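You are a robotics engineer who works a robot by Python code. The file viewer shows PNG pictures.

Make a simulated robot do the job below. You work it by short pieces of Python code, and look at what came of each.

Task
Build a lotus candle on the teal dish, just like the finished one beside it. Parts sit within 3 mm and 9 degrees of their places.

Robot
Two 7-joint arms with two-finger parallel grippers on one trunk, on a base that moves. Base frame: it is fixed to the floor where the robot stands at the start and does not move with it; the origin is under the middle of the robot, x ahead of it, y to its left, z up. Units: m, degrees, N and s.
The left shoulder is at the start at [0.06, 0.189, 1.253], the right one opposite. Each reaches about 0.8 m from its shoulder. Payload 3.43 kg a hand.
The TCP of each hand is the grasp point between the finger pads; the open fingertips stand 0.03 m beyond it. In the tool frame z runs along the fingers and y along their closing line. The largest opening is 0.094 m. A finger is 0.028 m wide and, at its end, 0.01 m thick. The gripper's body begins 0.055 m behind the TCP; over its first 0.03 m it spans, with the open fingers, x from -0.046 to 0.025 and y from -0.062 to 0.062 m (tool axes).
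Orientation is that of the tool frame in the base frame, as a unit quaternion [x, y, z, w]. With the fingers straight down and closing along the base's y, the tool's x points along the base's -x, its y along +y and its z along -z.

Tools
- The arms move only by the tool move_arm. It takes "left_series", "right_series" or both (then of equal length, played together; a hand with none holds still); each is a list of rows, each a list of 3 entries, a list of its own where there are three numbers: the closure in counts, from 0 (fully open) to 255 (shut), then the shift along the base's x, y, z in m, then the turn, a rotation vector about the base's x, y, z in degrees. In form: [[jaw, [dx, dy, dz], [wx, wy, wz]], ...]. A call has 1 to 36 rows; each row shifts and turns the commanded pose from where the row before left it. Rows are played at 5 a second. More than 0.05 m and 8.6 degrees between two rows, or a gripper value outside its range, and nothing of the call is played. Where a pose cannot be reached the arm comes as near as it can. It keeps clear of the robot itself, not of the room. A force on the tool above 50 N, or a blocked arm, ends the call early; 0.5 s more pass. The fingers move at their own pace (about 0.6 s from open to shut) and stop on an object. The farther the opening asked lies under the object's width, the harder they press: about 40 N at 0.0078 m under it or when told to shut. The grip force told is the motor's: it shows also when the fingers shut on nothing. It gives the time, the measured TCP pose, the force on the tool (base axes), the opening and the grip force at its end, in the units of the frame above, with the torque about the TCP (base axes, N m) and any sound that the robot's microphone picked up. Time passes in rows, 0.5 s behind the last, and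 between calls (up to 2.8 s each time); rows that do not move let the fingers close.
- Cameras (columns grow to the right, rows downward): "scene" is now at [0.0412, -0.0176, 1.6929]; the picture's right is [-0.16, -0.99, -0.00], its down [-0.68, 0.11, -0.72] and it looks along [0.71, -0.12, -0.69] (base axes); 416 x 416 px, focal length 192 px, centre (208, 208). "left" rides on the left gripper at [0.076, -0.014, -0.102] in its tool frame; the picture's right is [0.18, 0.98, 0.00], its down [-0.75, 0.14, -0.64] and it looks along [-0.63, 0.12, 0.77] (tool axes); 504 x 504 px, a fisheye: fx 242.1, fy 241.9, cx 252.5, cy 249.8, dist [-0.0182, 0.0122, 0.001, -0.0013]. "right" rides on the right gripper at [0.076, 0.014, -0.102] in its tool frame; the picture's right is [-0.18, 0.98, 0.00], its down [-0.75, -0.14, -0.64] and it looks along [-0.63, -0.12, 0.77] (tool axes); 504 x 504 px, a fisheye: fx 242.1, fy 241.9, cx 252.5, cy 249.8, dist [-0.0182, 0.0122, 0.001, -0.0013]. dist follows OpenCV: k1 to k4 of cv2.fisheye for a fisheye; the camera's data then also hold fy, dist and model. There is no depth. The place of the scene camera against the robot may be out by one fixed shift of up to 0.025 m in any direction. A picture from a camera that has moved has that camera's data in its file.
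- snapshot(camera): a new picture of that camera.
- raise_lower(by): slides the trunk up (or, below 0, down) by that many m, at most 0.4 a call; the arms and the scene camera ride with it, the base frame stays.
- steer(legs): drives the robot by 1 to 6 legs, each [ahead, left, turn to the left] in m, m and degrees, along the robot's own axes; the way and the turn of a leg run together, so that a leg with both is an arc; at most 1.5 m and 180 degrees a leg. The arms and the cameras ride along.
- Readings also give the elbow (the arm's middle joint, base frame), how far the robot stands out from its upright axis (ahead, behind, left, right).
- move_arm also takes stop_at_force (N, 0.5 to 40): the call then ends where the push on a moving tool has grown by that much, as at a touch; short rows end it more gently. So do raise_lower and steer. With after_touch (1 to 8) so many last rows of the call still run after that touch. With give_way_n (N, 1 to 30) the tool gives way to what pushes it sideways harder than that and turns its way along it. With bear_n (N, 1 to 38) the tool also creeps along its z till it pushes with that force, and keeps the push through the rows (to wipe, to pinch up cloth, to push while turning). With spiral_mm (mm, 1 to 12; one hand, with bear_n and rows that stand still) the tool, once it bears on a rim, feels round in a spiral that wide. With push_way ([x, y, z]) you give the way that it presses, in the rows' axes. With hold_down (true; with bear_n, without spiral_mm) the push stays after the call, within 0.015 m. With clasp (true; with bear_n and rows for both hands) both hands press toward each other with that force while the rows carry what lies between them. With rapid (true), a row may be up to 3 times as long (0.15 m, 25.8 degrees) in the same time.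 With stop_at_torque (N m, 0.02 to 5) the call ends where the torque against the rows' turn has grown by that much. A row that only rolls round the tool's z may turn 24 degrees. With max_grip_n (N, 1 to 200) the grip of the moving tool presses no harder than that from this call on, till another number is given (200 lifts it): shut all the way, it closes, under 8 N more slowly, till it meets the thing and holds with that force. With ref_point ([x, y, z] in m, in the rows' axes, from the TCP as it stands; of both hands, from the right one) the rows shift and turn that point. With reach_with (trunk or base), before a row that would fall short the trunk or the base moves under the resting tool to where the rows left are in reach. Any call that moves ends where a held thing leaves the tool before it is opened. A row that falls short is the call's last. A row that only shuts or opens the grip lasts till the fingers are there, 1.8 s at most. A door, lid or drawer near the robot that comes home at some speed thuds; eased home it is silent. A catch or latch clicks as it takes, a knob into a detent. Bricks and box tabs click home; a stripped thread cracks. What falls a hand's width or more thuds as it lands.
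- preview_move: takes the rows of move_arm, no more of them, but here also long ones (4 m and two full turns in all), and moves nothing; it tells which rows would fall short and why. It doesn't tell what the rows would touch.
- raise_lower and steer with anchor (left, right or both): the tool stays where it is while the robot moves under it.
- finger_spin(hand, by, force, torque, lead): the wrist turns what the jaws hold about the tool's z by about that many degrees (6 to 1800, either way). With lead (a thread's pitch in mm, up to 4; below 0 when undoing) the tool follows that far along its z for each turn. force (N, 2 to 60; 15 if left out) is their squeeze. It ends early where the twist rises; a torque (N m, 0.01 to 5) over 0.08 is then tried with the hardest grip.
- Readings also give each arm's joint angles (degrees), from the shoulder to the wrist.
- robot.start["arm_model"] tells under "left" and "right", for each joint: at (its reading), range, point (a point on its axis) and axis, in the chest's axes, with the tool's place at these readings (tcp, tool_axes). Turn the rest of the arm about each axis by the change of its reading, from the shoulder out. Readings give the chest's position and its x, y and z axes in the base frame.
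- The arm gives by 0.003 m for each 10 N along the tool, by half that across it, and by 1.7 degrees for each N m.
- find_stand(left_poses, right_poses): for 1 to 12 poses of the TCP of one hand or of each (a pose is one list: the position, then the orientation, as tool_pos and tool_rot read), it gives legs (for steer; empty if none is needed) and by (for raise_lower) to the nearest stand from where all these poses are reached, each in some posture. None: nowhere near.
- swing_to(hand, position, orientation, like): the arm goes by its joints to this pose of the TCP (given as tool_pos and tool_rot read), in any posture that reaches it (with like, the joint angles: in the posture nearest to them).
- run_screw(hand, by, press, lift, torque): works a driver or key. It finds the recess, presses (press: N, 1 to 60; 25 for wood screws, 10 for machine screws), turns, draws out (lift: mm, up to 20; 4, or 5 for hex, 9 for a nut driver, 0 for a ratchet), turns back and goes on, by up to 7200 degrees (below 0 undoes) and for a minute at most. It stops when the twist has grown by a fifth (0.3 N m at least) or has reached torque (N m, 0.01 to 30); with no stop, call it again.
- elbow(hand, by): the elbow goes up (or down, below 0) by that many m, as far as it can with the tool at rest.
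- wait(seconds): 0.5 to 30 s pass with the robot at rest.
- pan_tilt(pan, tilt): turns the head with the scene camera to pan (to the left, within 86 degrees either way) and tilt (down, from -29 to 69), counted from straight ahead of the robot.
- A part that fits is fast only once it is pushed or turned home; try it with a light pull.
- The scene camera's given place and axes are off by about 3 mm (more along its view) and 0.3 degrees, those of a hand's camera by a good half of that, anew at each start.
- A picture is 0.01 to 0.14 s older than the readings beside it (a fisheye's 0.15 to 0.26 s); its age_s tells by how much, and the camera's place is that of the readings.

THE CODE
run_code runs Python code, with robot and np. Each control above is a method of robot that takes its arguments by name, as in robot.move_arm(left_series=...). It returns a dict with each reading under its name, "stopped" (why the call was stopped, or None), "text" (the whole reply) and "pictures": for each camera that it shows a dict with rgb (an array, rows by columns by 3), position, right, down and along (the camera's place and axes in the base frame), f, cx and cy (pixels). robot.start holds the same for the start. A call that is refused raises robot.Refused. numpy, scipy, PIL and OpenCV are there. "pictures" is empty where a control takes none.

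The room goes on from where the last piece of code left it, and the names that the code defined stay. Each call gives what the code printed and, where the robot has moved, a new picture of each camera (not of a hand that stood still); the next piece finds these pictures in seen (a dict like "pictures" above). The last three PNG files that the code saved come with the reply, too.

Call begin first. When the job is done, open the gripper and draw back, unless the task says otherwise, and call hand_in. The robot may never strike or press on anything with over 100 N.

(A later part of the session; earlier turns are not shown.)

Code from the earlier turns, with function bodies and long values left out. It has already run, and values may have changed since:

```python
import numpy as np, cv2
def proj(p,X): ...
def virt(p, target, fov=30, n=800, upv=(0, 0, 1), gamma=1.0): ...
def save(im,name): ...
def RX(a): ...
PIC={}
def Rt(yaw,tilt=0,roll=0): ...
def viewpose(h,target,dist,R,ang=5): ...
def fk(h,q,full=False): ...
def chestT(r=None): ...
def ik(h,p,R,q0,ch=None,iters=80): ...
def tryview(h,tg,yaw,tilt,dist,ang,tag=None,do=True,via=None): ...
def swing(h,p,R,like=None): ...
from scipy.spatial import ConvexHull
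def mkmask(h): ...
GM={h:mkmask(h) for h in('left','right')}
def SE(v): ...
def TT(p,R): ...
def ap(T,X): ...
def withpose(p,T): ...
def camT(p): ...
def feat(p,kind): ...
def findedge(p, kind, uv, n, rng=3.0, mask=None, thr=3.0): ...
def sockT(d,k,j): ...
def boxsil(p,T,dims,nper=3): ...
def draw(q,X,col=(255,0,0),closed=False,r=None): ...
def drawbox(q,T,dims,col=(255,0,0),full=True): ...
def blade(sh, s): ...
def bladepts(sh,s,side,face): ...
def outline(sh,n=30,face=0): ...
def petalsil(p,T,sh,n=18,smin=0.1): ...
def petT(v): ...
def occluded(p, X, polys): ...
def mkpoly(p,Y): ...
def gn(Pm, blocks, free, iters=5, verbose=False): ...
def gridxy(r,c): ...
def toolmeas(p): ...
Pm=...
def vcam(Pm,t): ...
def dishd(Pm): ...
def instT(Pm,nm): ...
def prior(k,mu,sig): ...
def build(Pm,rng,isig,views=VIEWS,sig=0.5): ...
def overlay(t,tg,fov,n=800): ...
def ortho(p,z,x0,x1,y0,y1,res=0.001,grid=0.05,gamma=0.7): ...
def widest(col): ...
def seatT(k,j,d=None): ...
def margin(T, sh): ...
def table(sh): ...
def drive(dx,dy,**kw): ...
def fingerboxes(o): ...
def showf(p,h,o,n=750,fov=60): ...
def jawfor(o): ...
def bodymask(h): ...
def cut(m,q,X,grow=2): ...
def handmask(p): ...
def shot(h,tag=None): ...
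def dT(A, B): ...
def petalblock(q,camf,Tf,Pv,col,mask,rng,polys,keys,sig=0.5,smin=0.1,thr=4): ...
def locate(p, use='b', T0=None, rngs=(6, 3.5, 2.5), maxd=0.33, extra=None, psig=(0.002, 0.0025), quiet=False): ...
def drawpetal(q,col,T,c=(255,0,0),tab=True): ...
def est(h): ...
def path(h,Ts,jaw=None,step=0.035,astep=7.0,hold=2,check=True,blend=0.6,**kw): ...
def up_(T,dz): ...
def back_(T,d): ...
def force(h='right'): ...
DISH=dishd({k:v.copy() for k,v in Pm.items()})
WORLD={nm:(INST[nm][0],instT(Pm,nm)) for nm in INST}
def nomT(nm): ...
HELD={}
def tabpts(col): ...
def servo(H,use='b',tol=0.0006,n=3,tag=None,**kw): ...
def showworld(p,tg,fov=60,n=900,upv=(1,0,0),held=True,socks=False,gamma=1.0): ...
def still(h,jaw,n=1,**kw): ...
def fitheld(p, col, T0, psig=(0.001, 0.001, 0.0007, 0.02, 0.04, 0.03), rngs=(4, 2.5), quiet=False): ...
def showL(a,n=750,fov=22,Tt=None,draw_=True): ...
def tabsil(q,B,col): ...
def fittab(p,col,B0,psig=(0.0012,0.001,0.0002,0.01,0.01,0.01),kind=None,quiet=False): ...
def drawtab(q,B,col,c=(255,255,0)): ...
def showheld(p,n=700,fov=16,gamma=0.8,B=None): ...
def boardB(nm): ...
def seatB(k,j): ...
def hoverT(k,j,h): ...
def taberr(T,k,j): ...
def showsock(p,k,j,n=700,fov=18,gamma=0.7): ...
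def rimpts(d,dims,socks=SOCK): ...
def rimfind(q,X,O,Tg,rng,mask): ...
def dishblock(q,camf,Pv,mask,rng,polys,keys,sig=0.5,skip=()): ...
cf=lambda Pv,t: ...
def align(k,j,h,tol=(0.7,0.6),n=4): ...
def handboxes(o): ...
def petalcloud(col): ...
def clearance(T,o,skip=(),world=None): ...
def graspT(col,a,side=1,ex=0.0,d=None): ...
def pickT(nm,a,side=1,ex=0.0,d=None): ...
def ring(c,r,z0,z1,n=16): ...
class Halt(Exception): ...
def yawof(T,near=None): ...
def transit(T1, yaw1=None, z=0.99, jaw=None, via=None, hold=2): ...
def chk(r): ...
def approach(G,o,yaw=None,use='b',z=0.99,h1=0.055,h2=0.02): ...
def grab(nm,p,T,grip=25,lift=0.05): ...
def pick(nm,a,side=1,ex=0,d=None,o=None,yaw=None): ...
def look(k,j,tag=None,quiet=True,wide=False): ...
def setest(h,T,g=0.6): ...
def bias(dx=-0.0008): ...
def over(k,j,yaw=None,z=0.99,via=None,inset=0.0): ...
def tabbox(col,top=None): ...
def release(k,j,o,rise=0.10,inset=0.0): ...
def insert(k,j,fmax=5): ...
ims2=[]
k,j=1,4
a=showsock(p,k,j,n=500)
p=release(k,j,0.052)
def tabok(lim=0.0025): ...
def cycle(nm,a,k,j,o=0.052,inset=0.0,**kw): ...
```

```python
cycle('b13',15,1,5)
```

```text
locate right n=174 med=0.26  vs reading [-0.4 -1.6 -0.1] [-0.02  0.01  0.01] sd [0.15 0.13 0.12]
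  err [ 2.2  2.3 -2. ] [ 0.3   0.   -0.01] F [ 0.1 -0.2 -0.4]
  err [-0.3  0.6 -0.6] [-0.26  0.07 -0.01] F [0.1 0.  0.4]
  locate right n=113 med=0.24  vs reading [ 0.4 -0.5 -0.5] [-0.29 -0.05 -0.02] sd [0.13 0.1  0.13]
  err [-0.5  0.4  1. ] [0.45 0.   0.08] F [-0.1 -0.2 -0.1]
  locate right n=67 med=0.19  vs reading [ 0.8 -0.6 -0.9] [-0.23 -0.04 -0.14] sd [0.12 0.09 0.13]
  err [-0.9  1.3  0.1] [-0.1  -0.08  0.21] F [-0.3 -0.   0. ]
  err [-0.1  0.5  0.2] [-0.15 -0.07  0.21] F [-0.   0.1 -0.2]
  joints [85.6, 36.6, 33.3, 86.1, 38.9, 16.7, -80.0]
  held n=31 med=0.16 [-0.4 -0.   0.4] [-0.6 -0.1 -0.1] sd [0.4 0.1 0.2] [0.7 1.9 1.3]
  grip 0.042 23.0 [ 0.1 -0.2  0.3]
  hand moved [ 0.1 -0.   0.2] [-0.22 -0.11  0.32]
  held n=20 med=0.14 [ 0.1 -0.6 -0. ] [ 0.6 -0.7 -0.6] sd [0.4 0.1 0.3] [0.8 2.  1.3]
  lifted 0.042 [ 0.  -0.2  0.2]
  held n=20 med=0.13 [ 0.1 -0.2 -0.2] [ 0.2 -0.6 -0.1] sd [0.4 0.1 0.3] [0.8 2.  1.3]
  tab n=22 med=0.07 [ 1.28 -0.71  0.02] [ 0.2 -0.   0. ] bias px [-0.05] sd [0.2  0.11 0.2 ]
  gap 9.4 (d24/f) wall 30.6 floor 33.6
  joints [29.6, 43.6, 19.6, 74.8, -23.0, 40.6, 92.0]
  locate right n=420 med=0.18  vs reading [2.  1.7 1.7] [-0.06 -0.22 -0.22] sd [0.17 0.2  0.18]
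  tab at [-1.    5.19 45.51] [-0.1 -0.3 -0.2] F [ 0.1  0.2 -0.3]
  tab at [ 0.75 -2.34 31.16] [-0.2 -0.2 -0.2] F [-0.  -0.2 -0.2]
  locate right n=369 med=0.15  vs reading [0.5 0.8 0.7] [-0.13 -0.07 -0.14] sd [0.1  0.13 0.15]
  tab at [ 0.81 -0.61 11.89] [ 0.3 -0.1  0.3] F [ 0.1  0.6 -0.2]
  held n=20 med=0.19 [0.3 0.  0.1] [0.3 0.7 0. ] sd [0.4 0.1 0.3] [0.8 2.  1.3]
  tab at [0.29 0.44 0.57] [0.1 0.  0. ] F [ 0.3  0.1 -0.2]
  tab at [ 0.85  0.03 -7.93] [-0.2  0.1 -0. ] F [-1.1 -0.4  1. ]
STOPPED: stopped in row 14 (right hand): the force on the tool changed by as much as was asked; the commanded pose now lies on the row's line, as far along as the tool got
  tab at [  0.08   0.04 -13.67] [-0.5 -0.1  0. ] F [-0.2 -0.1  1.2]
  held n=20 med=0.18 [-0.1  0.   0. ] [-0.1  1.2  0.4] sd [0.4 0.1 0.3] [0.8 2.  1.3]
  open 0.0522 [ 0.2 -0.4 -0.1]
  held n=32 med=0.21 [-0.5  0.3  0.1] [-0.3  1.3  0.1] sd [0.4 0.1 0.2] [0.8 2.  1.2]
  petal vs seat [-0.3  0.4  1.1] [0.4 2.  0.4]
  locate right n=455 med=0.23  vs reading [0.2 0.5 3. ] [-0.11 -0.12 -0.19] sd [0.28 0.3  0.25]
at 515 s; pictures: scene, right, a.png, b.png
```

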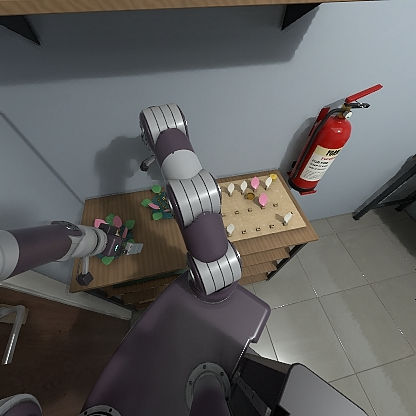

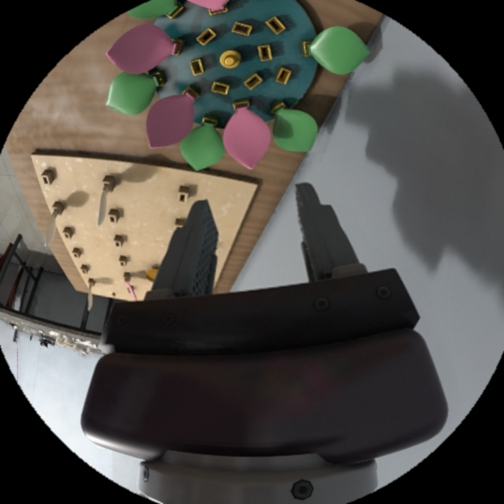

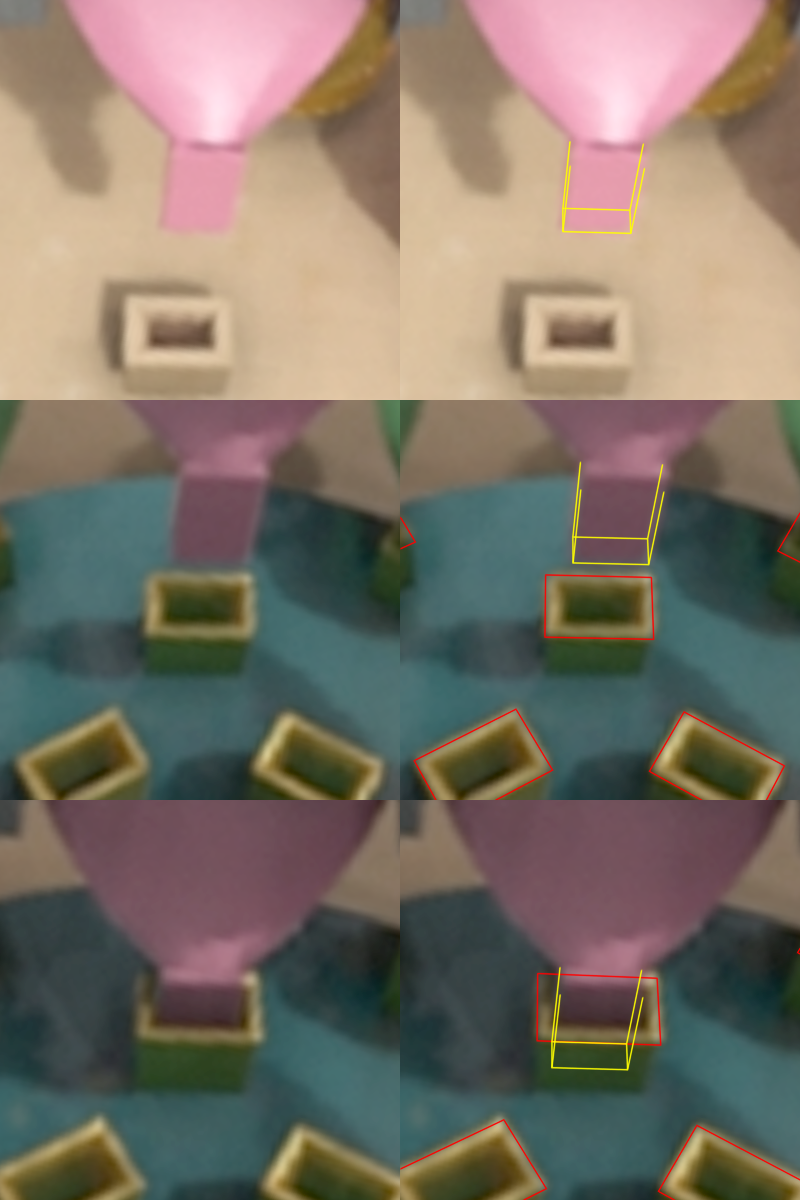

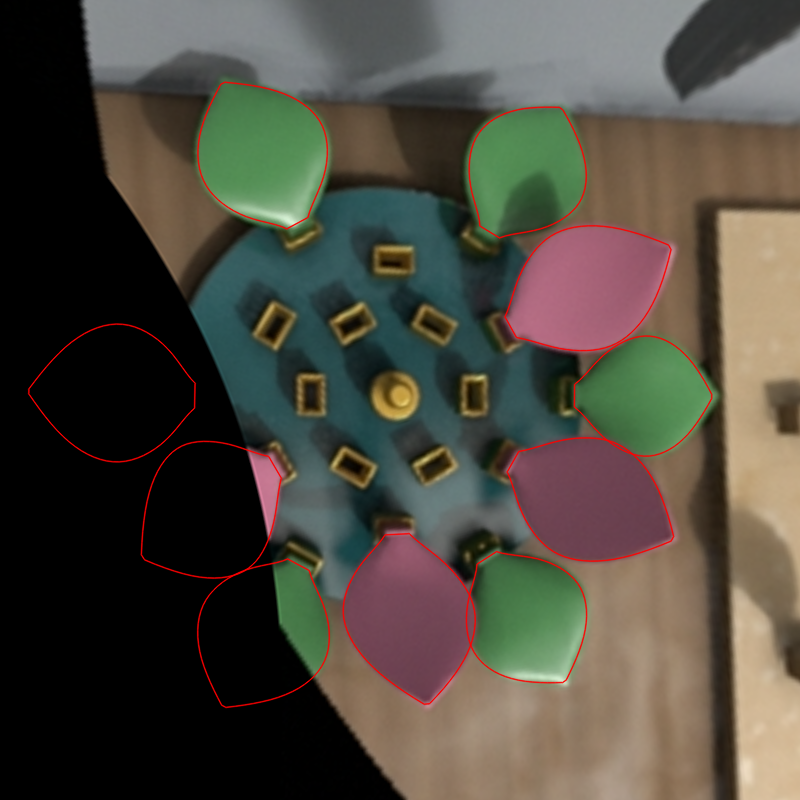

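```python
def grab(nm,p,T,grip=25,lift=0.05):
    col,Tp=WORLD[nm]; Th=fitheld(p,col,np.linalg.inv(T)@Tp)
    r=still('right',255,5,max_grip_n=grip); print('  grip',r['right_grip_width'],r['right_grip_force'],force().round(1))
    WORLD.pop(nm); HELD.update(col=col,T=Th,name=nm,B=None)
    p1=shot('right',nm+'_shut'); T2=locate(p1,'b',quiet=True,T0=T,psig=(0.0003,0.002),rngs=(3,2.5)); setest('right',T2); print('  hand moved',*dT(T,T2))
    HELD['T']=fitheld(p1,col,np.linalg.inv(T2)@T@Th); HELD['B0']=np.linalg.inv(T2)@boardB(nm)
    chk(path('right',[up_(T2,0.016)],step=0.002,hold=0,stop_at_force=7,blend=0.3))
    r=path('right',[up_(T2,lift)],step=0.012,hold=3); print('  lifted',r['right_grip_width'],force().round(1))
    p=shot('right',nm+'_up'); setest('right',locate(p,'b',quiet=True))
    HELD['T']=fitheld(p,col,HELD['T']); HELD['B']=fittab(p,col,HELD['B0'])
    return p
cycle('b14',20,1,1)
```

```text
locate right n=132 med=0.23  vs reading [-0.2 -1.  -0.5] [-0.11  0.09  0.05] sd [0.14 0.15 0.13]
  err [ 1.9 -0.1  2.4] [0.18 0.02 0.01] F [-0.  -0.4  0.1]
  locate right n=82 med=0.21  vs reading [ 1.3 -1.5 -0.8] [ 0.   -0.02  0.23] sd [0.18 0.12 0.26]
  err [-0.4  1.   0.2] [ 0.12  0.16 -0.16] F [ 0. -0.  0.]
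  err [-0.3  1.2  0.4] [-0.42  0.17 -0.17] F [-0.1  0.1 -0.1]
  err [-0.3  0.5  0.5] [ 0.05  0.07 -0.15] F [0.2 0.2 0.3]
  locate right n=49 med=0.16  vs reading [ 0.6 -1.2  0.2] [-0.09  0.09  0.15] sd [0.2  0.09 0.28]
  err [ 0.8  0.5 -0.2] [ 0.16  0.01 -0.18] F [-0.1  0.2 -0.5]
  joints [93.7, 40.8, 33.8, 75.6, 43.8, 22.7, -91.2]
  held n=29 med=0.17 [ 0.1  0.  -0.1] [-0.3  0.2  0.4] sd [0.4 0.1 0.3] [0.8 2.  1.2]
  grip 0.0423 23.1 [-0.2  0.   0. ]
  hand moved [ 0.   0.1 -0.1] [-0.06  0.02  0.04]
  held n=19 med=0.08 [ 0.3 -0.4 -0.2] [ 0.4 -0.2 -0.2] sd [0.4 0.1 0.3] [0.9 2.1 1.3]
  lifted 0.0423 [-0.2  0.3 -0.1]
  held n=17 med=0.25 [-0.2  0.1  0.3] [-0.2  0.5  0.3] sd [0.4 0.1 0.4] [0.9 2.1 1.3]
  tab n=24 med=0.05 [ 0.48 -0.5   0.01] [ 0.1  0.  -0. ] bias px [-0.29] sd [0.21 0.11 0.2 ]
  gap 11.1 (d12/f) wall 32.6 floor 33.1
  joints [28.8, 39.8, 25.1, 75.6, 29.7, 27.9, -69.6]
  locate right n=391 med=0.23  vs reading [ 3.2  0.3 -0.5] [-0.19 -0.07 -0.19] sd [0.15 0.2  0.18]
  tab at [ 1.67 -0.11 46.6 ] [-0.2  0.3 -0.5] F [ 0.  -0.1 -0.1]
  locate right n=352 med=0.23  vs reading [ 1.9 -0.   0.3] [-0.2   0.03 -0.16] sd [0.08 0.12 0.14]
  tab at [-0.63 -2.06 11.92] [ 0.1 -0.   0.1] F [ 0.1 -0.2 -0.3]
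  held n=21 med=0.25 [-0.4 -0.2  0.1] [ 0.3 -0.4 -0.2] sd [0.4 0.1 0.3] [0.8 2.  1.2]
  tab at [-0.26 -1.    0.03] [0.1 0.1 0.1] F [ 0.   0.2 -0.3]
  tab at [ 0.54 -0.42  1.12] [-0.4  0.3  0.1] F [ 0.1 -0.1 -0.2]
  tab at [-0.11 -0.55 -8.8 ] [ 0.2 -0.  -0.2] F [-0.2  0.4 -0.2]
  tab at [ -0.1   -0.27 -14.87] [ 0.2  0.  -0.2] F [-0.5  0.1  3. ]
  held n=21 med=0.22 [-0.3  0.1  0.1] [ 0.1 -0.1  0.2] sd [0.4 0.1 0.3] [0.8 2.  1.3]
  open 0.0521 [-0.2 -0.1  0.6]
  held n=32 med=0.12 [-0.4 -0.2  0.4] [-0.6 -0.1 -0.2] sd [0.3 0.1 0.2] [0.8 1.9 1.2]
  petal vs seat [-0.2 -0.3 -0.1] [0.4 1.1 1. ]
  locate right n=427 med=0.26  vs reading [ 2.4 -0.2 -0.3] [-0.16 -0.09 -0.19] sd [0.23 0.28 0.24]
at 552 s; pictures: scene, right, a.png, b.png
```

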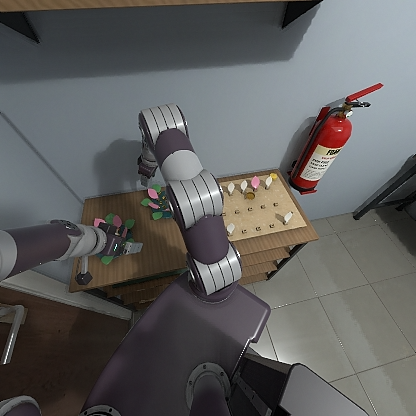

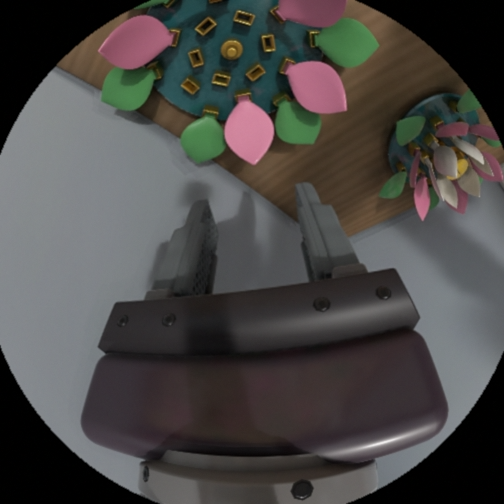

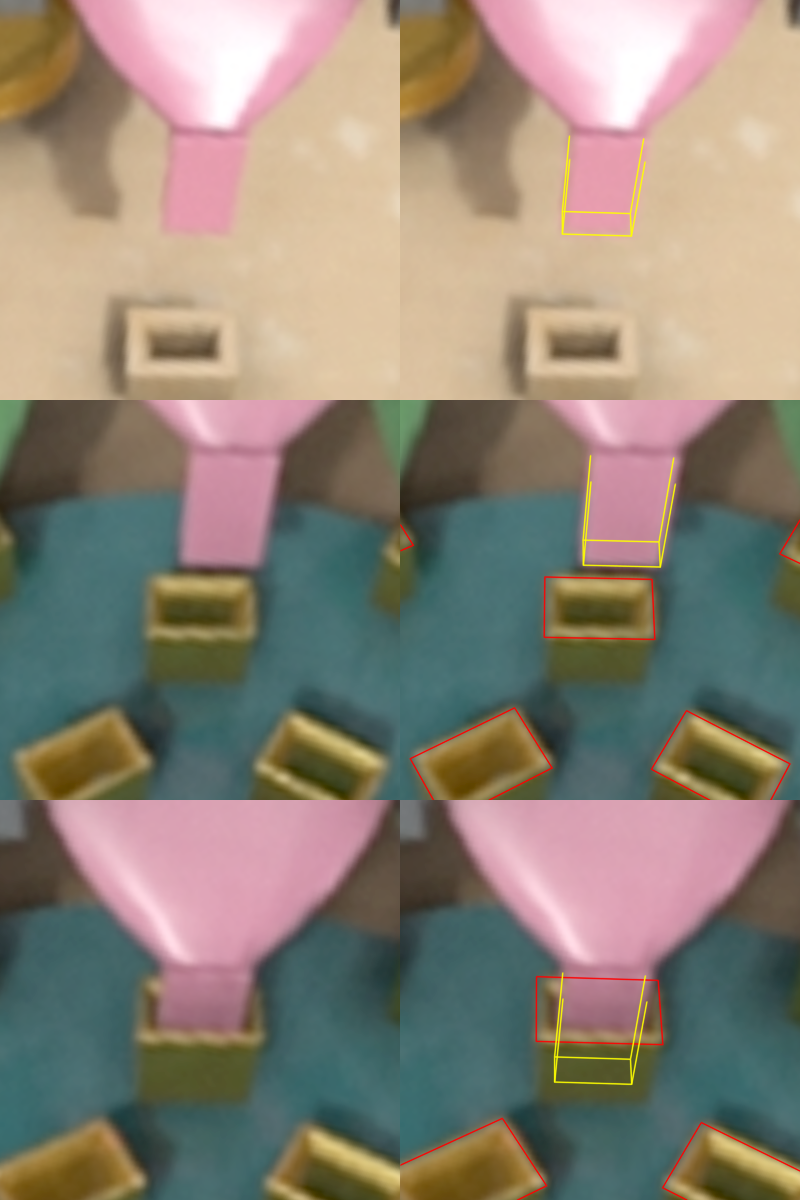

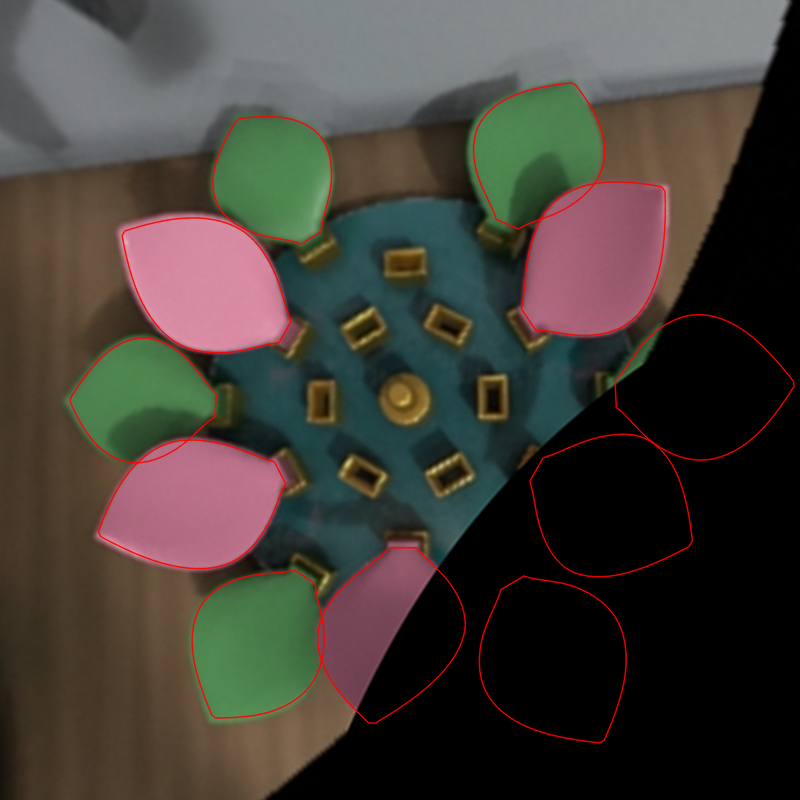

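```python
cycle('b24',25,1,0,inset=0.015)
```

```text
locate right n=144 med=0.26  vs reading [ 0.3 -1.2 -0.7] [0.2  0.17 0.09] sd [0.16 0.13 0.13]
  err [3.2 2.5 1.2] [-0.32 -0.64 -0.06] F [-0.1 -0.1 -0.4]
  err [-0.1  0.6  0.5] [-0.18  0.07 -0.01] F [-0.2  0.   0.1]
  locate right n=144 med=0.28  vs reading [ 0.7 -1.4  0.1] [0.1  0.16 0.1 ] sd [0.09 0.08 0.1 ]
  err [-2.1  0.3  0.8] [-0.09  0.07 -0.04] F [-0.1 -0.   0. ]
  err [-0.8  0.4 -0.4] [-0.11  0.05 -0.05] F [0.1 0.5 0.2]
  locate right n=122 med=0.24  vs reading [ 0.5 -2.3  0.2] [0.06 0.07 0.  ] sd [0.09 0.07 0.09]
  err [ 1.6  0.4 -1. ] [ 0.36 -0.1  -0.05] F [0.  0.2 0.2]
  err [ 0.4  0.2 -0.7] [-0.15 -0.07 -0.04] F [-0.2  0.2  0.1]
  joints [85.5, 52.8, 26.9, 59.5, 39.2, 27.4, -76.3]
  held n=32 med=0.20 [-0.1  0.1 -0.1] [-0.2  0.2  0.5] sd [0.3 0.1 0.2] [0.8 2.  1.2]
  grip 0.0422 23.0 [0.  0.1 0.4]
  hand moved [ 0.2  0.2 -0.3] [ 0.06  0.09 -0.04]
  held n=20 med=0.15 [ 0.2 -0.  -0.1] [ 0.2 -0.4  0.3] sd [0.4 0.1 0.3] [0.8 2.  1.3]
  lifted 0.0422 [-0.1 -0.4  0.2]
  held n=21 med=0.22 [-0.1 -0.  -0.2] [ 0.  -0.3  0.5] sd [0.4 0.1 0.3] [0.8 2.  1.3]
  tab n=26 med=0.05 [-0.32 -0.14 -0.01] [ 0.  0. -0.] bias px [-0.17] sd [0.23 0.11 0.2 ]
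  gap 11.3 (d15/f) wall 27.8 floor 32.3
  joints [26.6, 32.8, 31.1, 81.6, -34.9, 12.9, 50.4]
  locate right n=441 med=0.22  vs reading [ 1.6 -0.2  0.6] [-0.11 -0.13 -0.14] sd [0.12 0.17 0.15]
  tab at [-17.03   2.46  45.68] [-0.3 -0.1 -0.3] F [ 0.3 -0.2 -0. ]
  tab at [ 1.57 -0.72 29.49] [-0.3 -0.2 -0.2] F [-0.1  0.  -0.2]
  locate right n=364 med=0.24  vs reading [ 0.5  0.5 -0. ] [-0.22 -0.   -0.19] sd [0.07 0.11 0.13]
  tab at [-0.73  0.77 12.93] [ 0.2 -0.   0.3] F [0.  0.1 0. ]
  held n=18 med=0.13 [-0.4 -0.   0.3] [-0.2 -0.1  0.1] sd [0.4 0.1 0.3] [0.8 2.  1.3]
  tab at [ 1.28 -0.64  1.25] [-0.   0.2 -0.3] F [-0.  -0.2 -0.3]
  tab at [ 0.26 -0.84  1.51] [-0.3  0.3 -0.2] F [-0.1  0.1  0. ]
  tab at [0.77 0.84 1.8 ] [ 0.1 -0.3  0.3] F [ 0.1  0.2 -0. ]
  tab at [0.94 1.11 0.5 ] [ 0.1 -0.2 -0.2] F [-0.1  0.1 -0. ]
  tab at [ 1.04 -0.5  -8.  ] [-0.4  0.2 -0.3] F [-0.4  0.4  0.1]
STOPPED: stopped in row 15 (right hand): the force on the tool changed by as much as was asked; the commanded pose now lies on the row's line, as far along as the tool got
  tab at [  0.62  -0.44 -13.57] [-0.4  0.2 -0.2] F [-0.6 -0.5  0.1]
  tab at [  0.44  -0.48 -14.01] [-0.1 -0.  -0.2] F [-0.4  1.   4.4]
  held n=21 med=0.22 [-0.3  0.1  0. ] [0.  0.  0.3] sd [0.4 0.1 0.3] [0.8 2.  1.3]
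  open 0.0525 [-0.1 -0.1  0.1]
  held n=33 med=0.17 [-1.3  0.6  0.3] [-0.3  0.5 -0.3] sd [0.3 0.1 0.2] [0.8 1.9 1.2]
  petal vs seat [-0.4 -0.4  0.1] [0.3 1.4 1.5]
  locate right n=454 med=0.26  vs reading [ 1.   0.2 -0. ] [-0.1  -0.25 -0.12] sd [0.21 0.26 0.22]
at 595 s; pictures: scene, right, a.png, b.png
```

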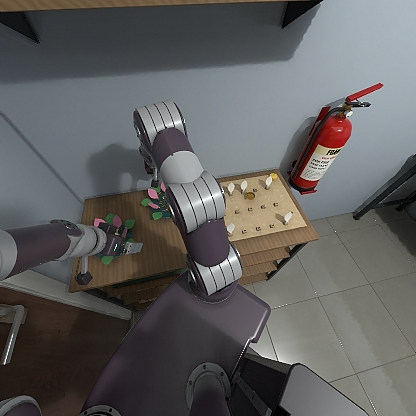

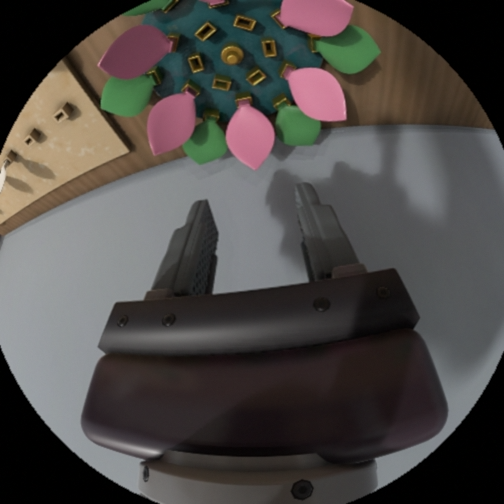

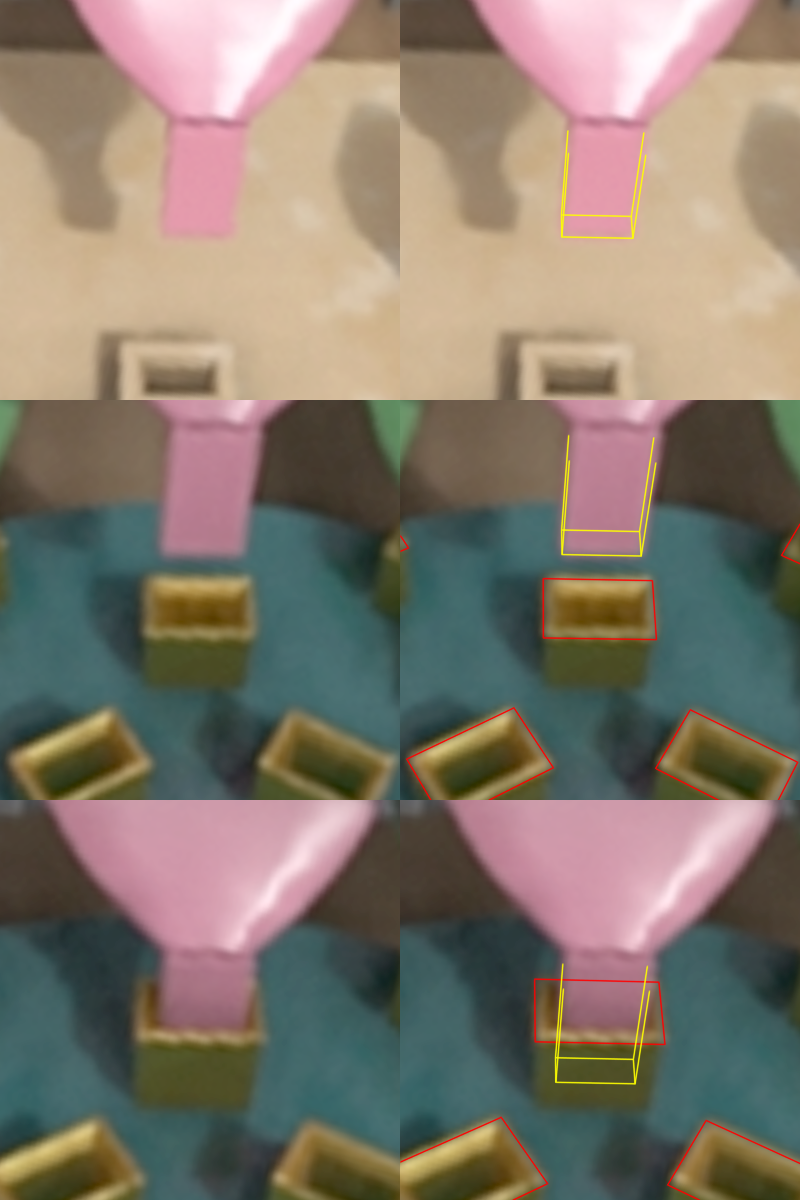

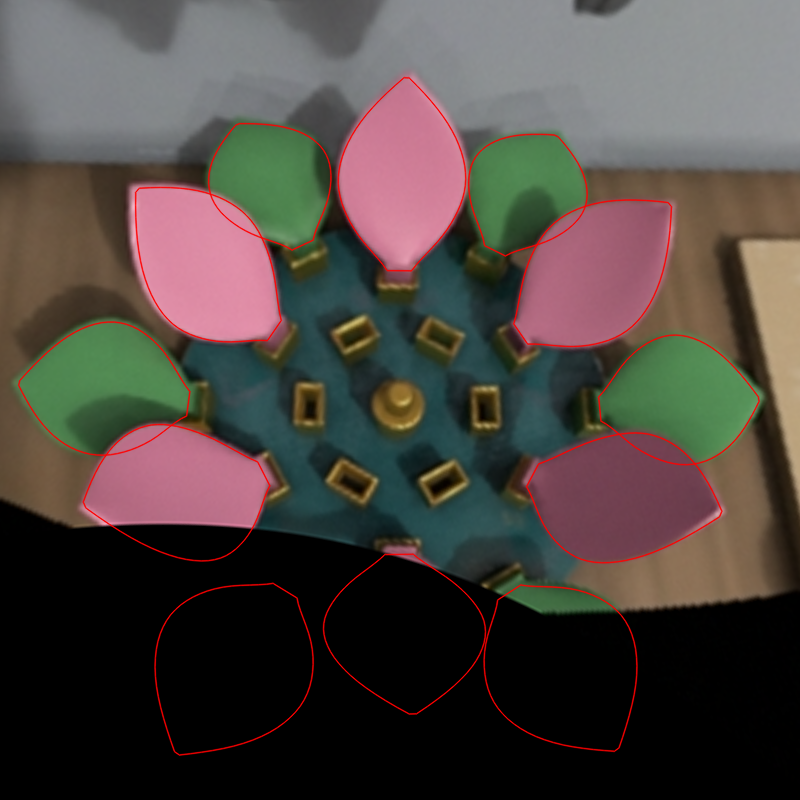

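```python
CUP0=np.array([0.655,-0.402,0.825]); CAN0=np.array([0.775,-0.572,0.825])
def viewat(tg,yaw,tilt,dist,ang,tag,use='b',jaw=0,z=0.99):
    R=Rt(yaw,tilt); T=TT(viewpose('right',tg,dist,R,ang),R); print(tag,T[:3,3],clearance(T,0.094))
    transit(T,yaw,jaw=jaw,hold=3,z=z); p=shot('right',tag); setest('right',locate(p,use)); return p
p=viewat(CUP0,0,10,0.2,12,'C1')
a=virt(p['cam'],CUP0,fov=22,n=600,upv=(1,0,0),gamma=0.8)['rgb']
b=virt(vcam(Pm,'B1'),CUP0,fov=12,n=600,gamma=0.8)['rgb']
c=virt(vcam(Pm,'B2'),CUP0,fov=12,n=600,gamma=0.8)['rgb']
MC=np.array([0.5436,0.25,0.845])
d=virt(vcam(Pm,'M2'),MC,fov=25,n=600,gamma=0.7)['rgb']
e_=virt(vcam(Pm,'M4'),MC,fov=22,n=600,gamma=0.7)['rgb']
f=virt(vcam(Pm,'R9'),MC,fov=20,n=600,gamma=0.7)['rgb']
save(np.vstack([np.hstack([a,b,c]),np.hstack([d,e_,f])]),'a.png')
```

```text
C1 [ 0.6726 -0.416   0.9232] gap 22.9 (b23/f) wall 117.4 floor 78.2
  locate right n=64 med=0.31  vs reading [ 0.2 -2.1  0.3] [ 0.08 -0.   -0.  ] sd [0.24 0.19 0.28]
at 599 s; pictures: scene, right, a.png
```

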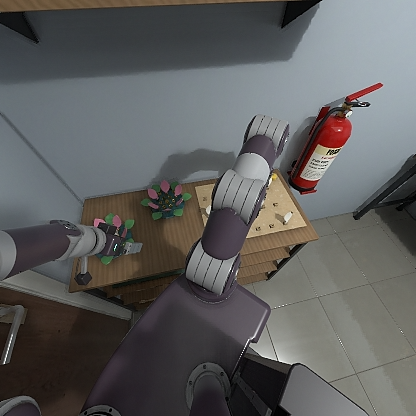

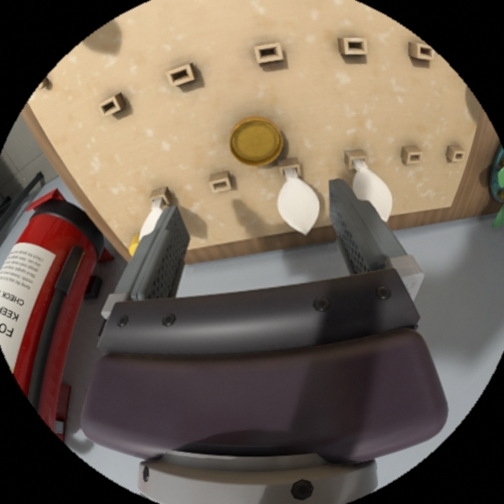

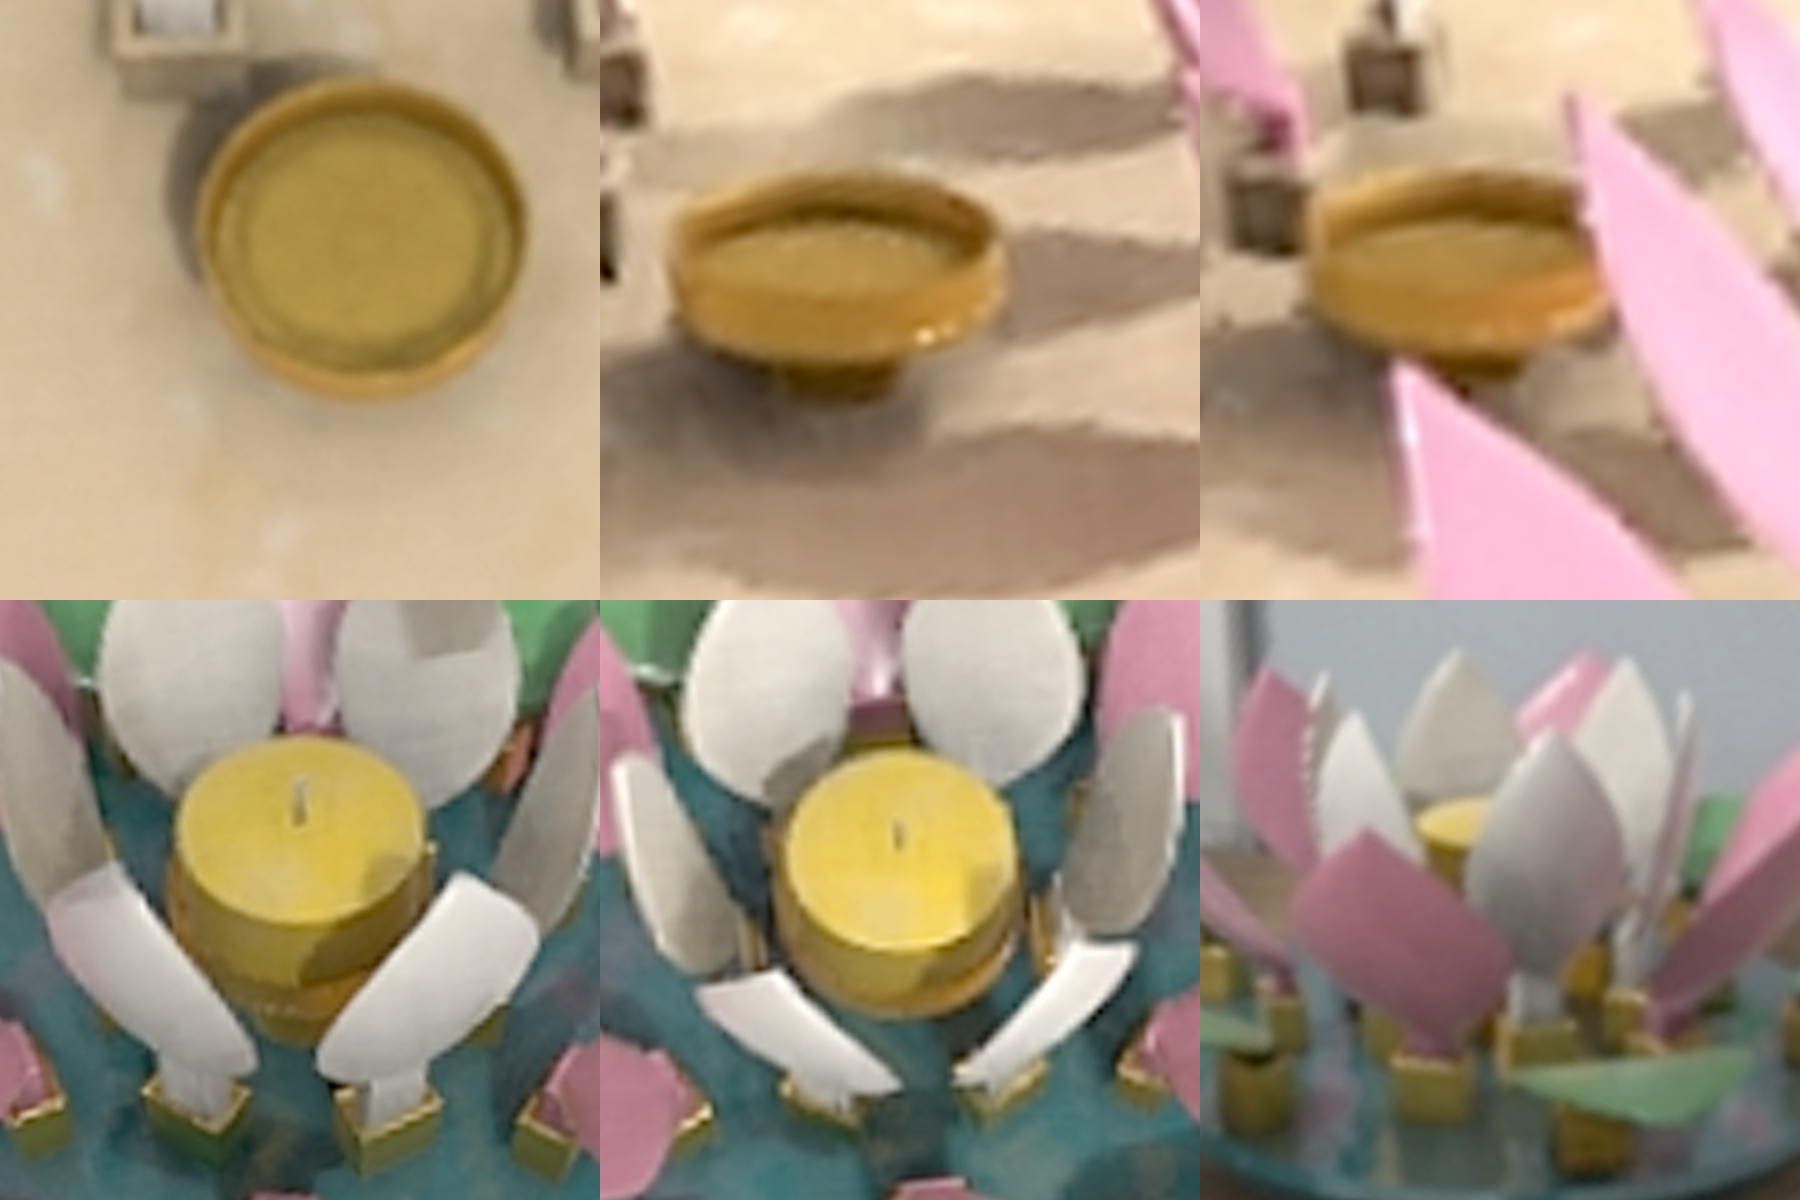

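```python
p=viewat(CUP0,-40,35,0.2,15,'C2')
p=viewat(CAN0,-35,35,0.24,15,'C3')
src12 = r'''
CA=np.linspace(0,2*np.pi,72,endpoint=False)
def cylpts(c,ang,top): # c: x,y,r,z0,z1
    return np.c_[c[0]+c[2]*np.cos(ang),c[1]+c[2]*np.sin(ang),c[3]+(c[4]-c[3])*top]
def cylsil(q,c,T=np.eye(4),n=40):
    A=np.r_[CA,CA]; Z=np.r_[np.zeros(72),np.ones(72)]; uv=proj(q,ap(T,cylpts(c,A,Z))); hv=ConvexHull(uv).vertices; a_=[];z_=[];N=[]
    for i,(a,b) in enumerate(zip(hv,np.roll(hv,-1))):
        e=uv[b]-uv[a]; L=np.linalg.norm(e); nn=[e[1]/L,-e[0]/L]
        if Z[a]!=Z[b]:
            for t in np.linspace(0,1,int(L/2.5)+2)[1:-1]: a_.append(A[a]); z_.append(Z[a]*(1-t)+Z[b]*t); N.append(nn)
        elif i%2==0: a_.append(A[a]+(((A[b]-A[a]+np.pi)%(2*np.pi))-np.pi)/2); z_.append(Z[a]); N.append(nn)
    return np.array(a_),np.array(z_),np.array(N)
def cylblock(q,cf,Pv,keys,rng,mask,kind='y',polys=(),sel=None,thr=4,sig=0.5):
    A,Z,N=cylsil(q,cf(Pv)); X=cylpts(cf(Pv),A,Z); e,ok,b=findedge(q,kind,proj(q,X),N,rng,mask,thr)
    if len(polys): ok&=~occluded(q,X,polys)
    if sel is not None: ok&=sel(A,Z,N)
    if ok.sum()<4: return None
    A,Z,N,e=A[ok],Z[ok],N[ok],e[ok]
    return (lambda Pv:((proj(q,cylpts(cf(Pv),A,Z))-e)*N).sum(1)/sig,keys,1.5*max(1,rng/3))
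def drawcyl(q,c,T=np.eye(4),col=(255,0,0)):
    for t in(0,1): draw(q,ap(T,cylpts(c,CA,t)),col,True)
def fitcyl(qs,c0,sig,kind='y',rngs=(7,4,2.5),polyf=None):
    Pv={'c':np.array(c0,float)}
    for rng in rngs:
        B=[]
        for q,mask in qs:
            q['F'+kind]=feat(q,kind); b=cylblock(q,lambda Pv:Pv['c'],Pv,['c'],rng,mask,kind,polyf(q) if polyf else ())
            if b: B.append(b)
        sd=gn(Pv,B+[prior('c',c0,sig)],['c'],3)
    print('  cyl',(Pv['c']*1e3).round(1),'sd',(sd['c']*1e3).round(1),[(len(b[0](Pv)),round(float(np.median(np.abs(b[0](Pv))))*0.5,2)) for b in B])
    return Pv['c']
'''
open('lib12.py','w').write(src12); exec(src12)
def QQ(t): 
    return (vcam(Pm,t),GM[PIC[t]['hand']]) if 'v'+t in Pm else (PIC[t]['cam'],PIC[t]['mask'])
cupv=['B1','B4','B5','R4','R5','C1','C2']
CUP=fitcyl([QQ(t) for t in cupv],[0.664,-0.403,0.020,0.820,0.828],[0.01,0.01,0.003,0.005,0.005])
ims=[]
for t in('B1','C1','C2'):
    q=virt(QQ(t)[0],[CUP[0],CUP[1],0.822],fov=14 if t=='B1' else 20,n=500); drawcyl(q,CUP); drawcyl(q,[CUP[0],CUP[1],0.0075,0.81,CUP[3]],col=(0,0,255)); ims.append(q['rgb'])
ims2=[]
for t in('R2','R4','C3'):
    q=virt(QQ(t)[0],CAN0,fov=16,n=500); drawcyl(q,[0.775,-0.572,0.0175,0.81,0.832]); ims2.append(q['rgb'])
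save(np.vstack([np.hstack(ims),np.hstack(ims2)]),'a.png')
```

```text
C2 [ 0.6211 -0.3919  0.9136] gap 34.3 (b23/f) wall 149.2 floor 68.0
  locate right n=99 med=0.25  vs reading [-0.3 -0.8  0.5] [ 0.04  0.08 -0.18] sd [0.21 0.27 0.26]
C3 [ 0.7153 -0.5473  0.9393] gap 32.2 (b25/f) wall 62.0 floor 93.7
  locate right n=36 med=0.18  vs reading [ 0.4 -2.  -1.7] [-0.11  0.07 -0.01] sd [0.18 0.19 0.52]
  cyl [ 662.3 -407.7   19.4  823.2  825.1] sd [0.1 0.1 0.1 0.2 0.3] [(32, 0.48), (23, 0.23), (29, 0.27), (20, 1.01), (34, 0.87), (20, 1.02), (27, 0.55)]
Traceback (most recent call last):
  File "code79", line 43, in <module>
    q=virt(QQ(t)[0],[CUP[0],CUP[1],0.822],fov=14 if t=='B1' else 20,n=500); drawcyl(q,CUP); drawcyl(q,[CUP[0],CUP[1],0.0075,0.81,CUP[3]],col=(0,0,255)); ims.append(q['rgb'])
                                                                            ~~~~~~~^^^^^^^
ValueError: all the input array dimensions except for the concatenation axis must match exactly, but along dimension 0, the array at index 0 has size 72 and the array at index 2 has size 1
at 606 s; pictures: scene, right
```

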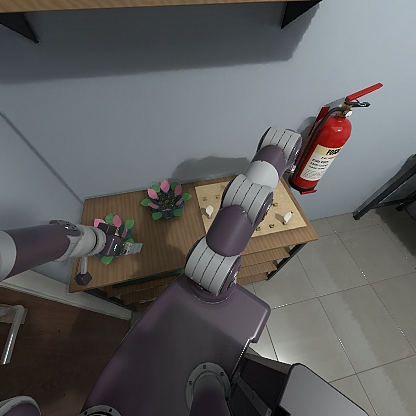

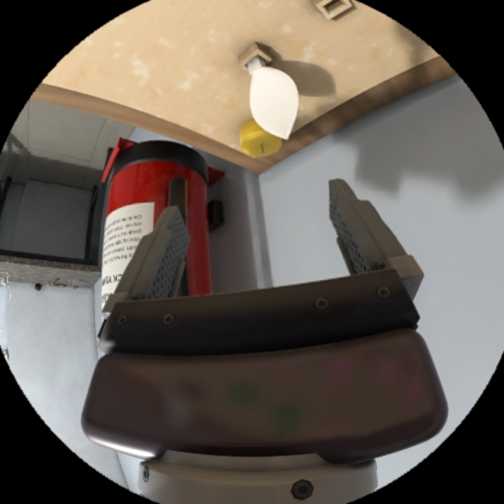

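```python
def feat(p,kind):
    key='F'+kind
    if key not in p:
        im=p['rgb'].astype(np.float32); R,G,B=im[...,0],im[...,1],im[...,2]
        p[key]={'brass':R-B+0.5*(G-B),'g':G-R,'p':(B-G)+0.5*(R-G),'w':B-0.5*R,'lum':(R+G+B)/3,'y':(R+G)/2-B,'nb':-B+0.3*R}[kind]
    return p[key]
def drawcyl(q,c,T=np.eye(4),col=(255,0,0)):
    for t in(0,1): draw(q,ap(T,cylpts(c,CA,np.full(72,t))),col,True)
CUP=fitcyl([QQ(t) for t in cupv],[0.662,-0.407,0.0205,0.820,0.828],[0.01,0.01,0.003,0.005,0.005],kind='nb',rngs=(4,3,2.5))
ims=[]
for t in('B1','C1','C2'):
    q=virt(QQ(t)[0],[CUP[0],CUP[1],0.822],fov=14 if t=='B1' else 20,n=500); drawcyl(q,CUP); drawcyl(q,[CUP[0],CUP[1],0.0075,0.811,CUP[3]],col=(0,0,255)); ims.append(q['rgb'])
ims2=[]
for t in('R2','R4','C3'):
    q=virt(QQ(t)[0],CAN0,fov=16,n=500); drawcyl(q,[0.775,-0.572,0.0175,0.811,0.832]); ims2.append(q['rgb'])
save(np.vstack([np.hstack(ims),np.hstack(ims2)]),'a.png')
```

```text
cyl [ 663.4 -410.8   20.7  819.3  831. ] sd [0.1 0.1 0.1 0.2 0.2] [(39, 0.49), (23, 0.58), (31, 0.72), (40, 0.57), (39, 0.38), (40, 0.17), (43, 0.6)]
at 606 s; pictures: a.png
```

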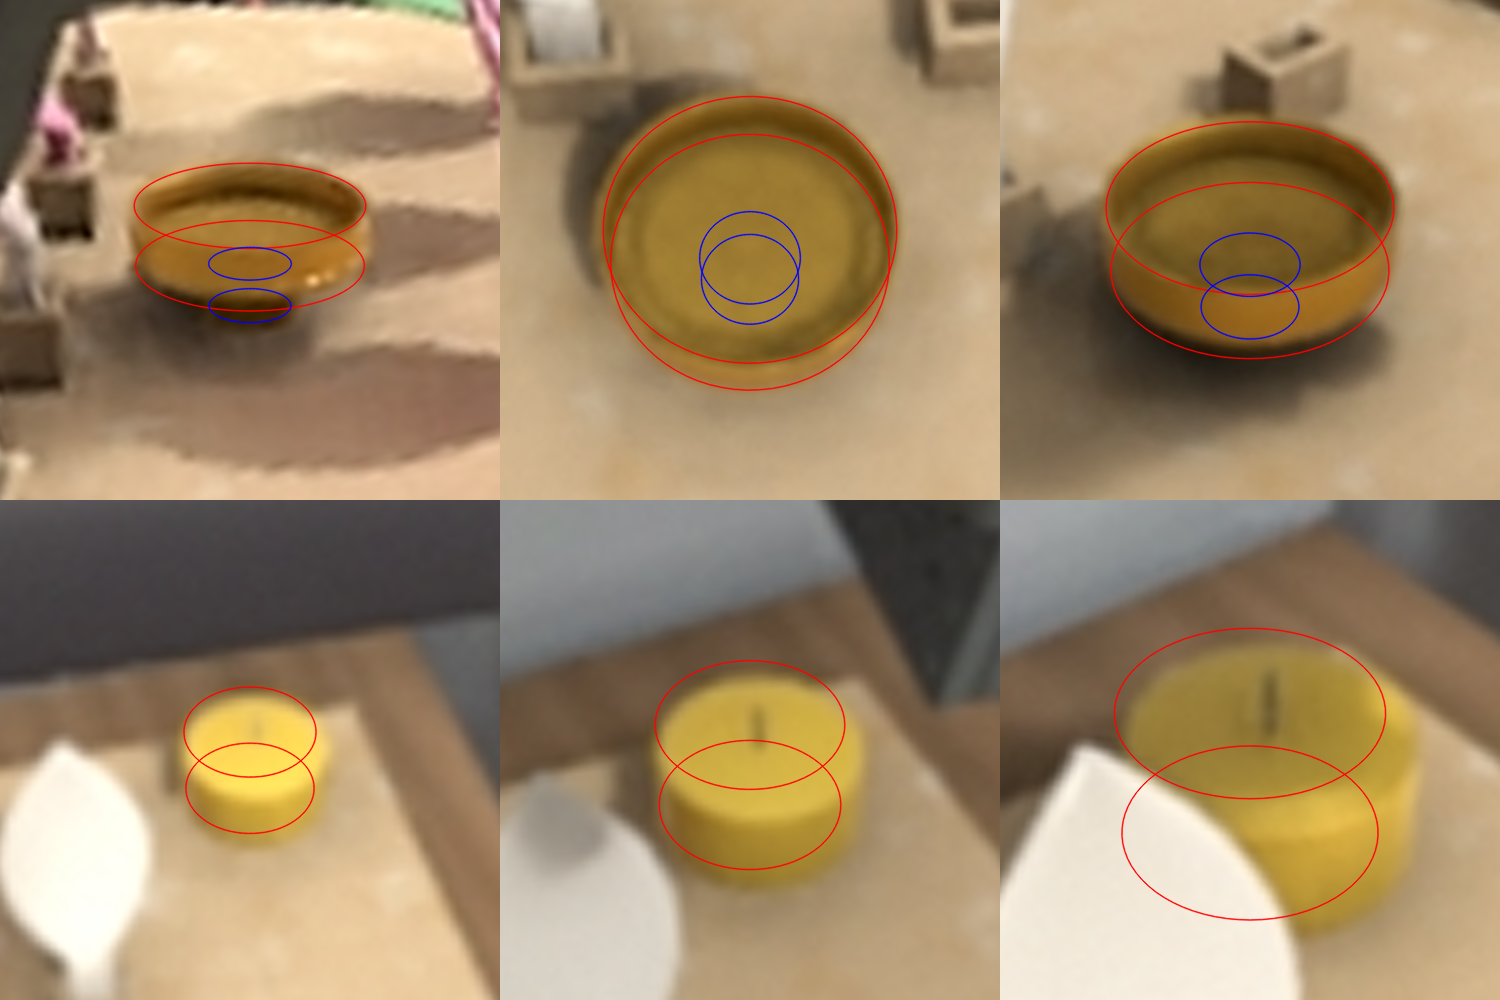

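```python
def wpoly(q): return [mkpoly(q,ap(T,outline(Pm['sh'+c],12))) for nm,(c,T) in WORLD.items() if nm[0]=='b' and np.linalg.norm(T[:3,3]-q['position'])<0.45]
CAN=fitcyl([QQ(t) for t in('R2','R4','C3')],[0.773,-0.574,0.019,0.8115,0.829],[0.01,0.01,0.003,0.001,0.005],kind='nb',rngs=(5,3,2.5),polyf=wpoly)
for t in('D1','D2','D3','D4'):
    pp=PIC[t]; pp['open']=0.094; W_=WORLD; WORLD={}; locate(pp,'d',quiet=True); WORLD=W_
c0=DISH['c']
POST=[c0[0],c0[1],0.0085,0.8132,0.831]; PIN=[c0[0],c0[1],0.0042,0.831,0.840]
ims=[]
for t in('D1','D3','D4'):
    q=virt(PIC[t]['cam'],[c0[0],c0[1],0.828],fov=16,n=500,gamma=0.7); drawcyl(q,POST); drawcyl(q,PIN,col=(0,0,255)); ims.append(q['rgb'])
ims2=[]; m=Pm['mod']
for t in('M1','M2','M4'):
    q=virt(vcam(Pm,t),[m[0],m[1],0.85],fov=20,n=500,gamma=0.7); drawcyl(q,[m[0],m[1],0.019,0.845,0.863]); drawcyl(q,[m[0],m[1],0.0212,0.841,0.851],col=(0,0,255)); ims2.append(q['rgb'])
save(np.vstack([np.hstack(ims),np.hstack(ims2)]),'a.png')
```

```text
cyl [ 769.6 -572.3   17.5  811.2  830.1] sd [0.5 0.3 0.2 0.6 0.6] [(29, 0.14), (39, 0.46), (31, 0.33)]
at 606 s; pictures: a.png
```

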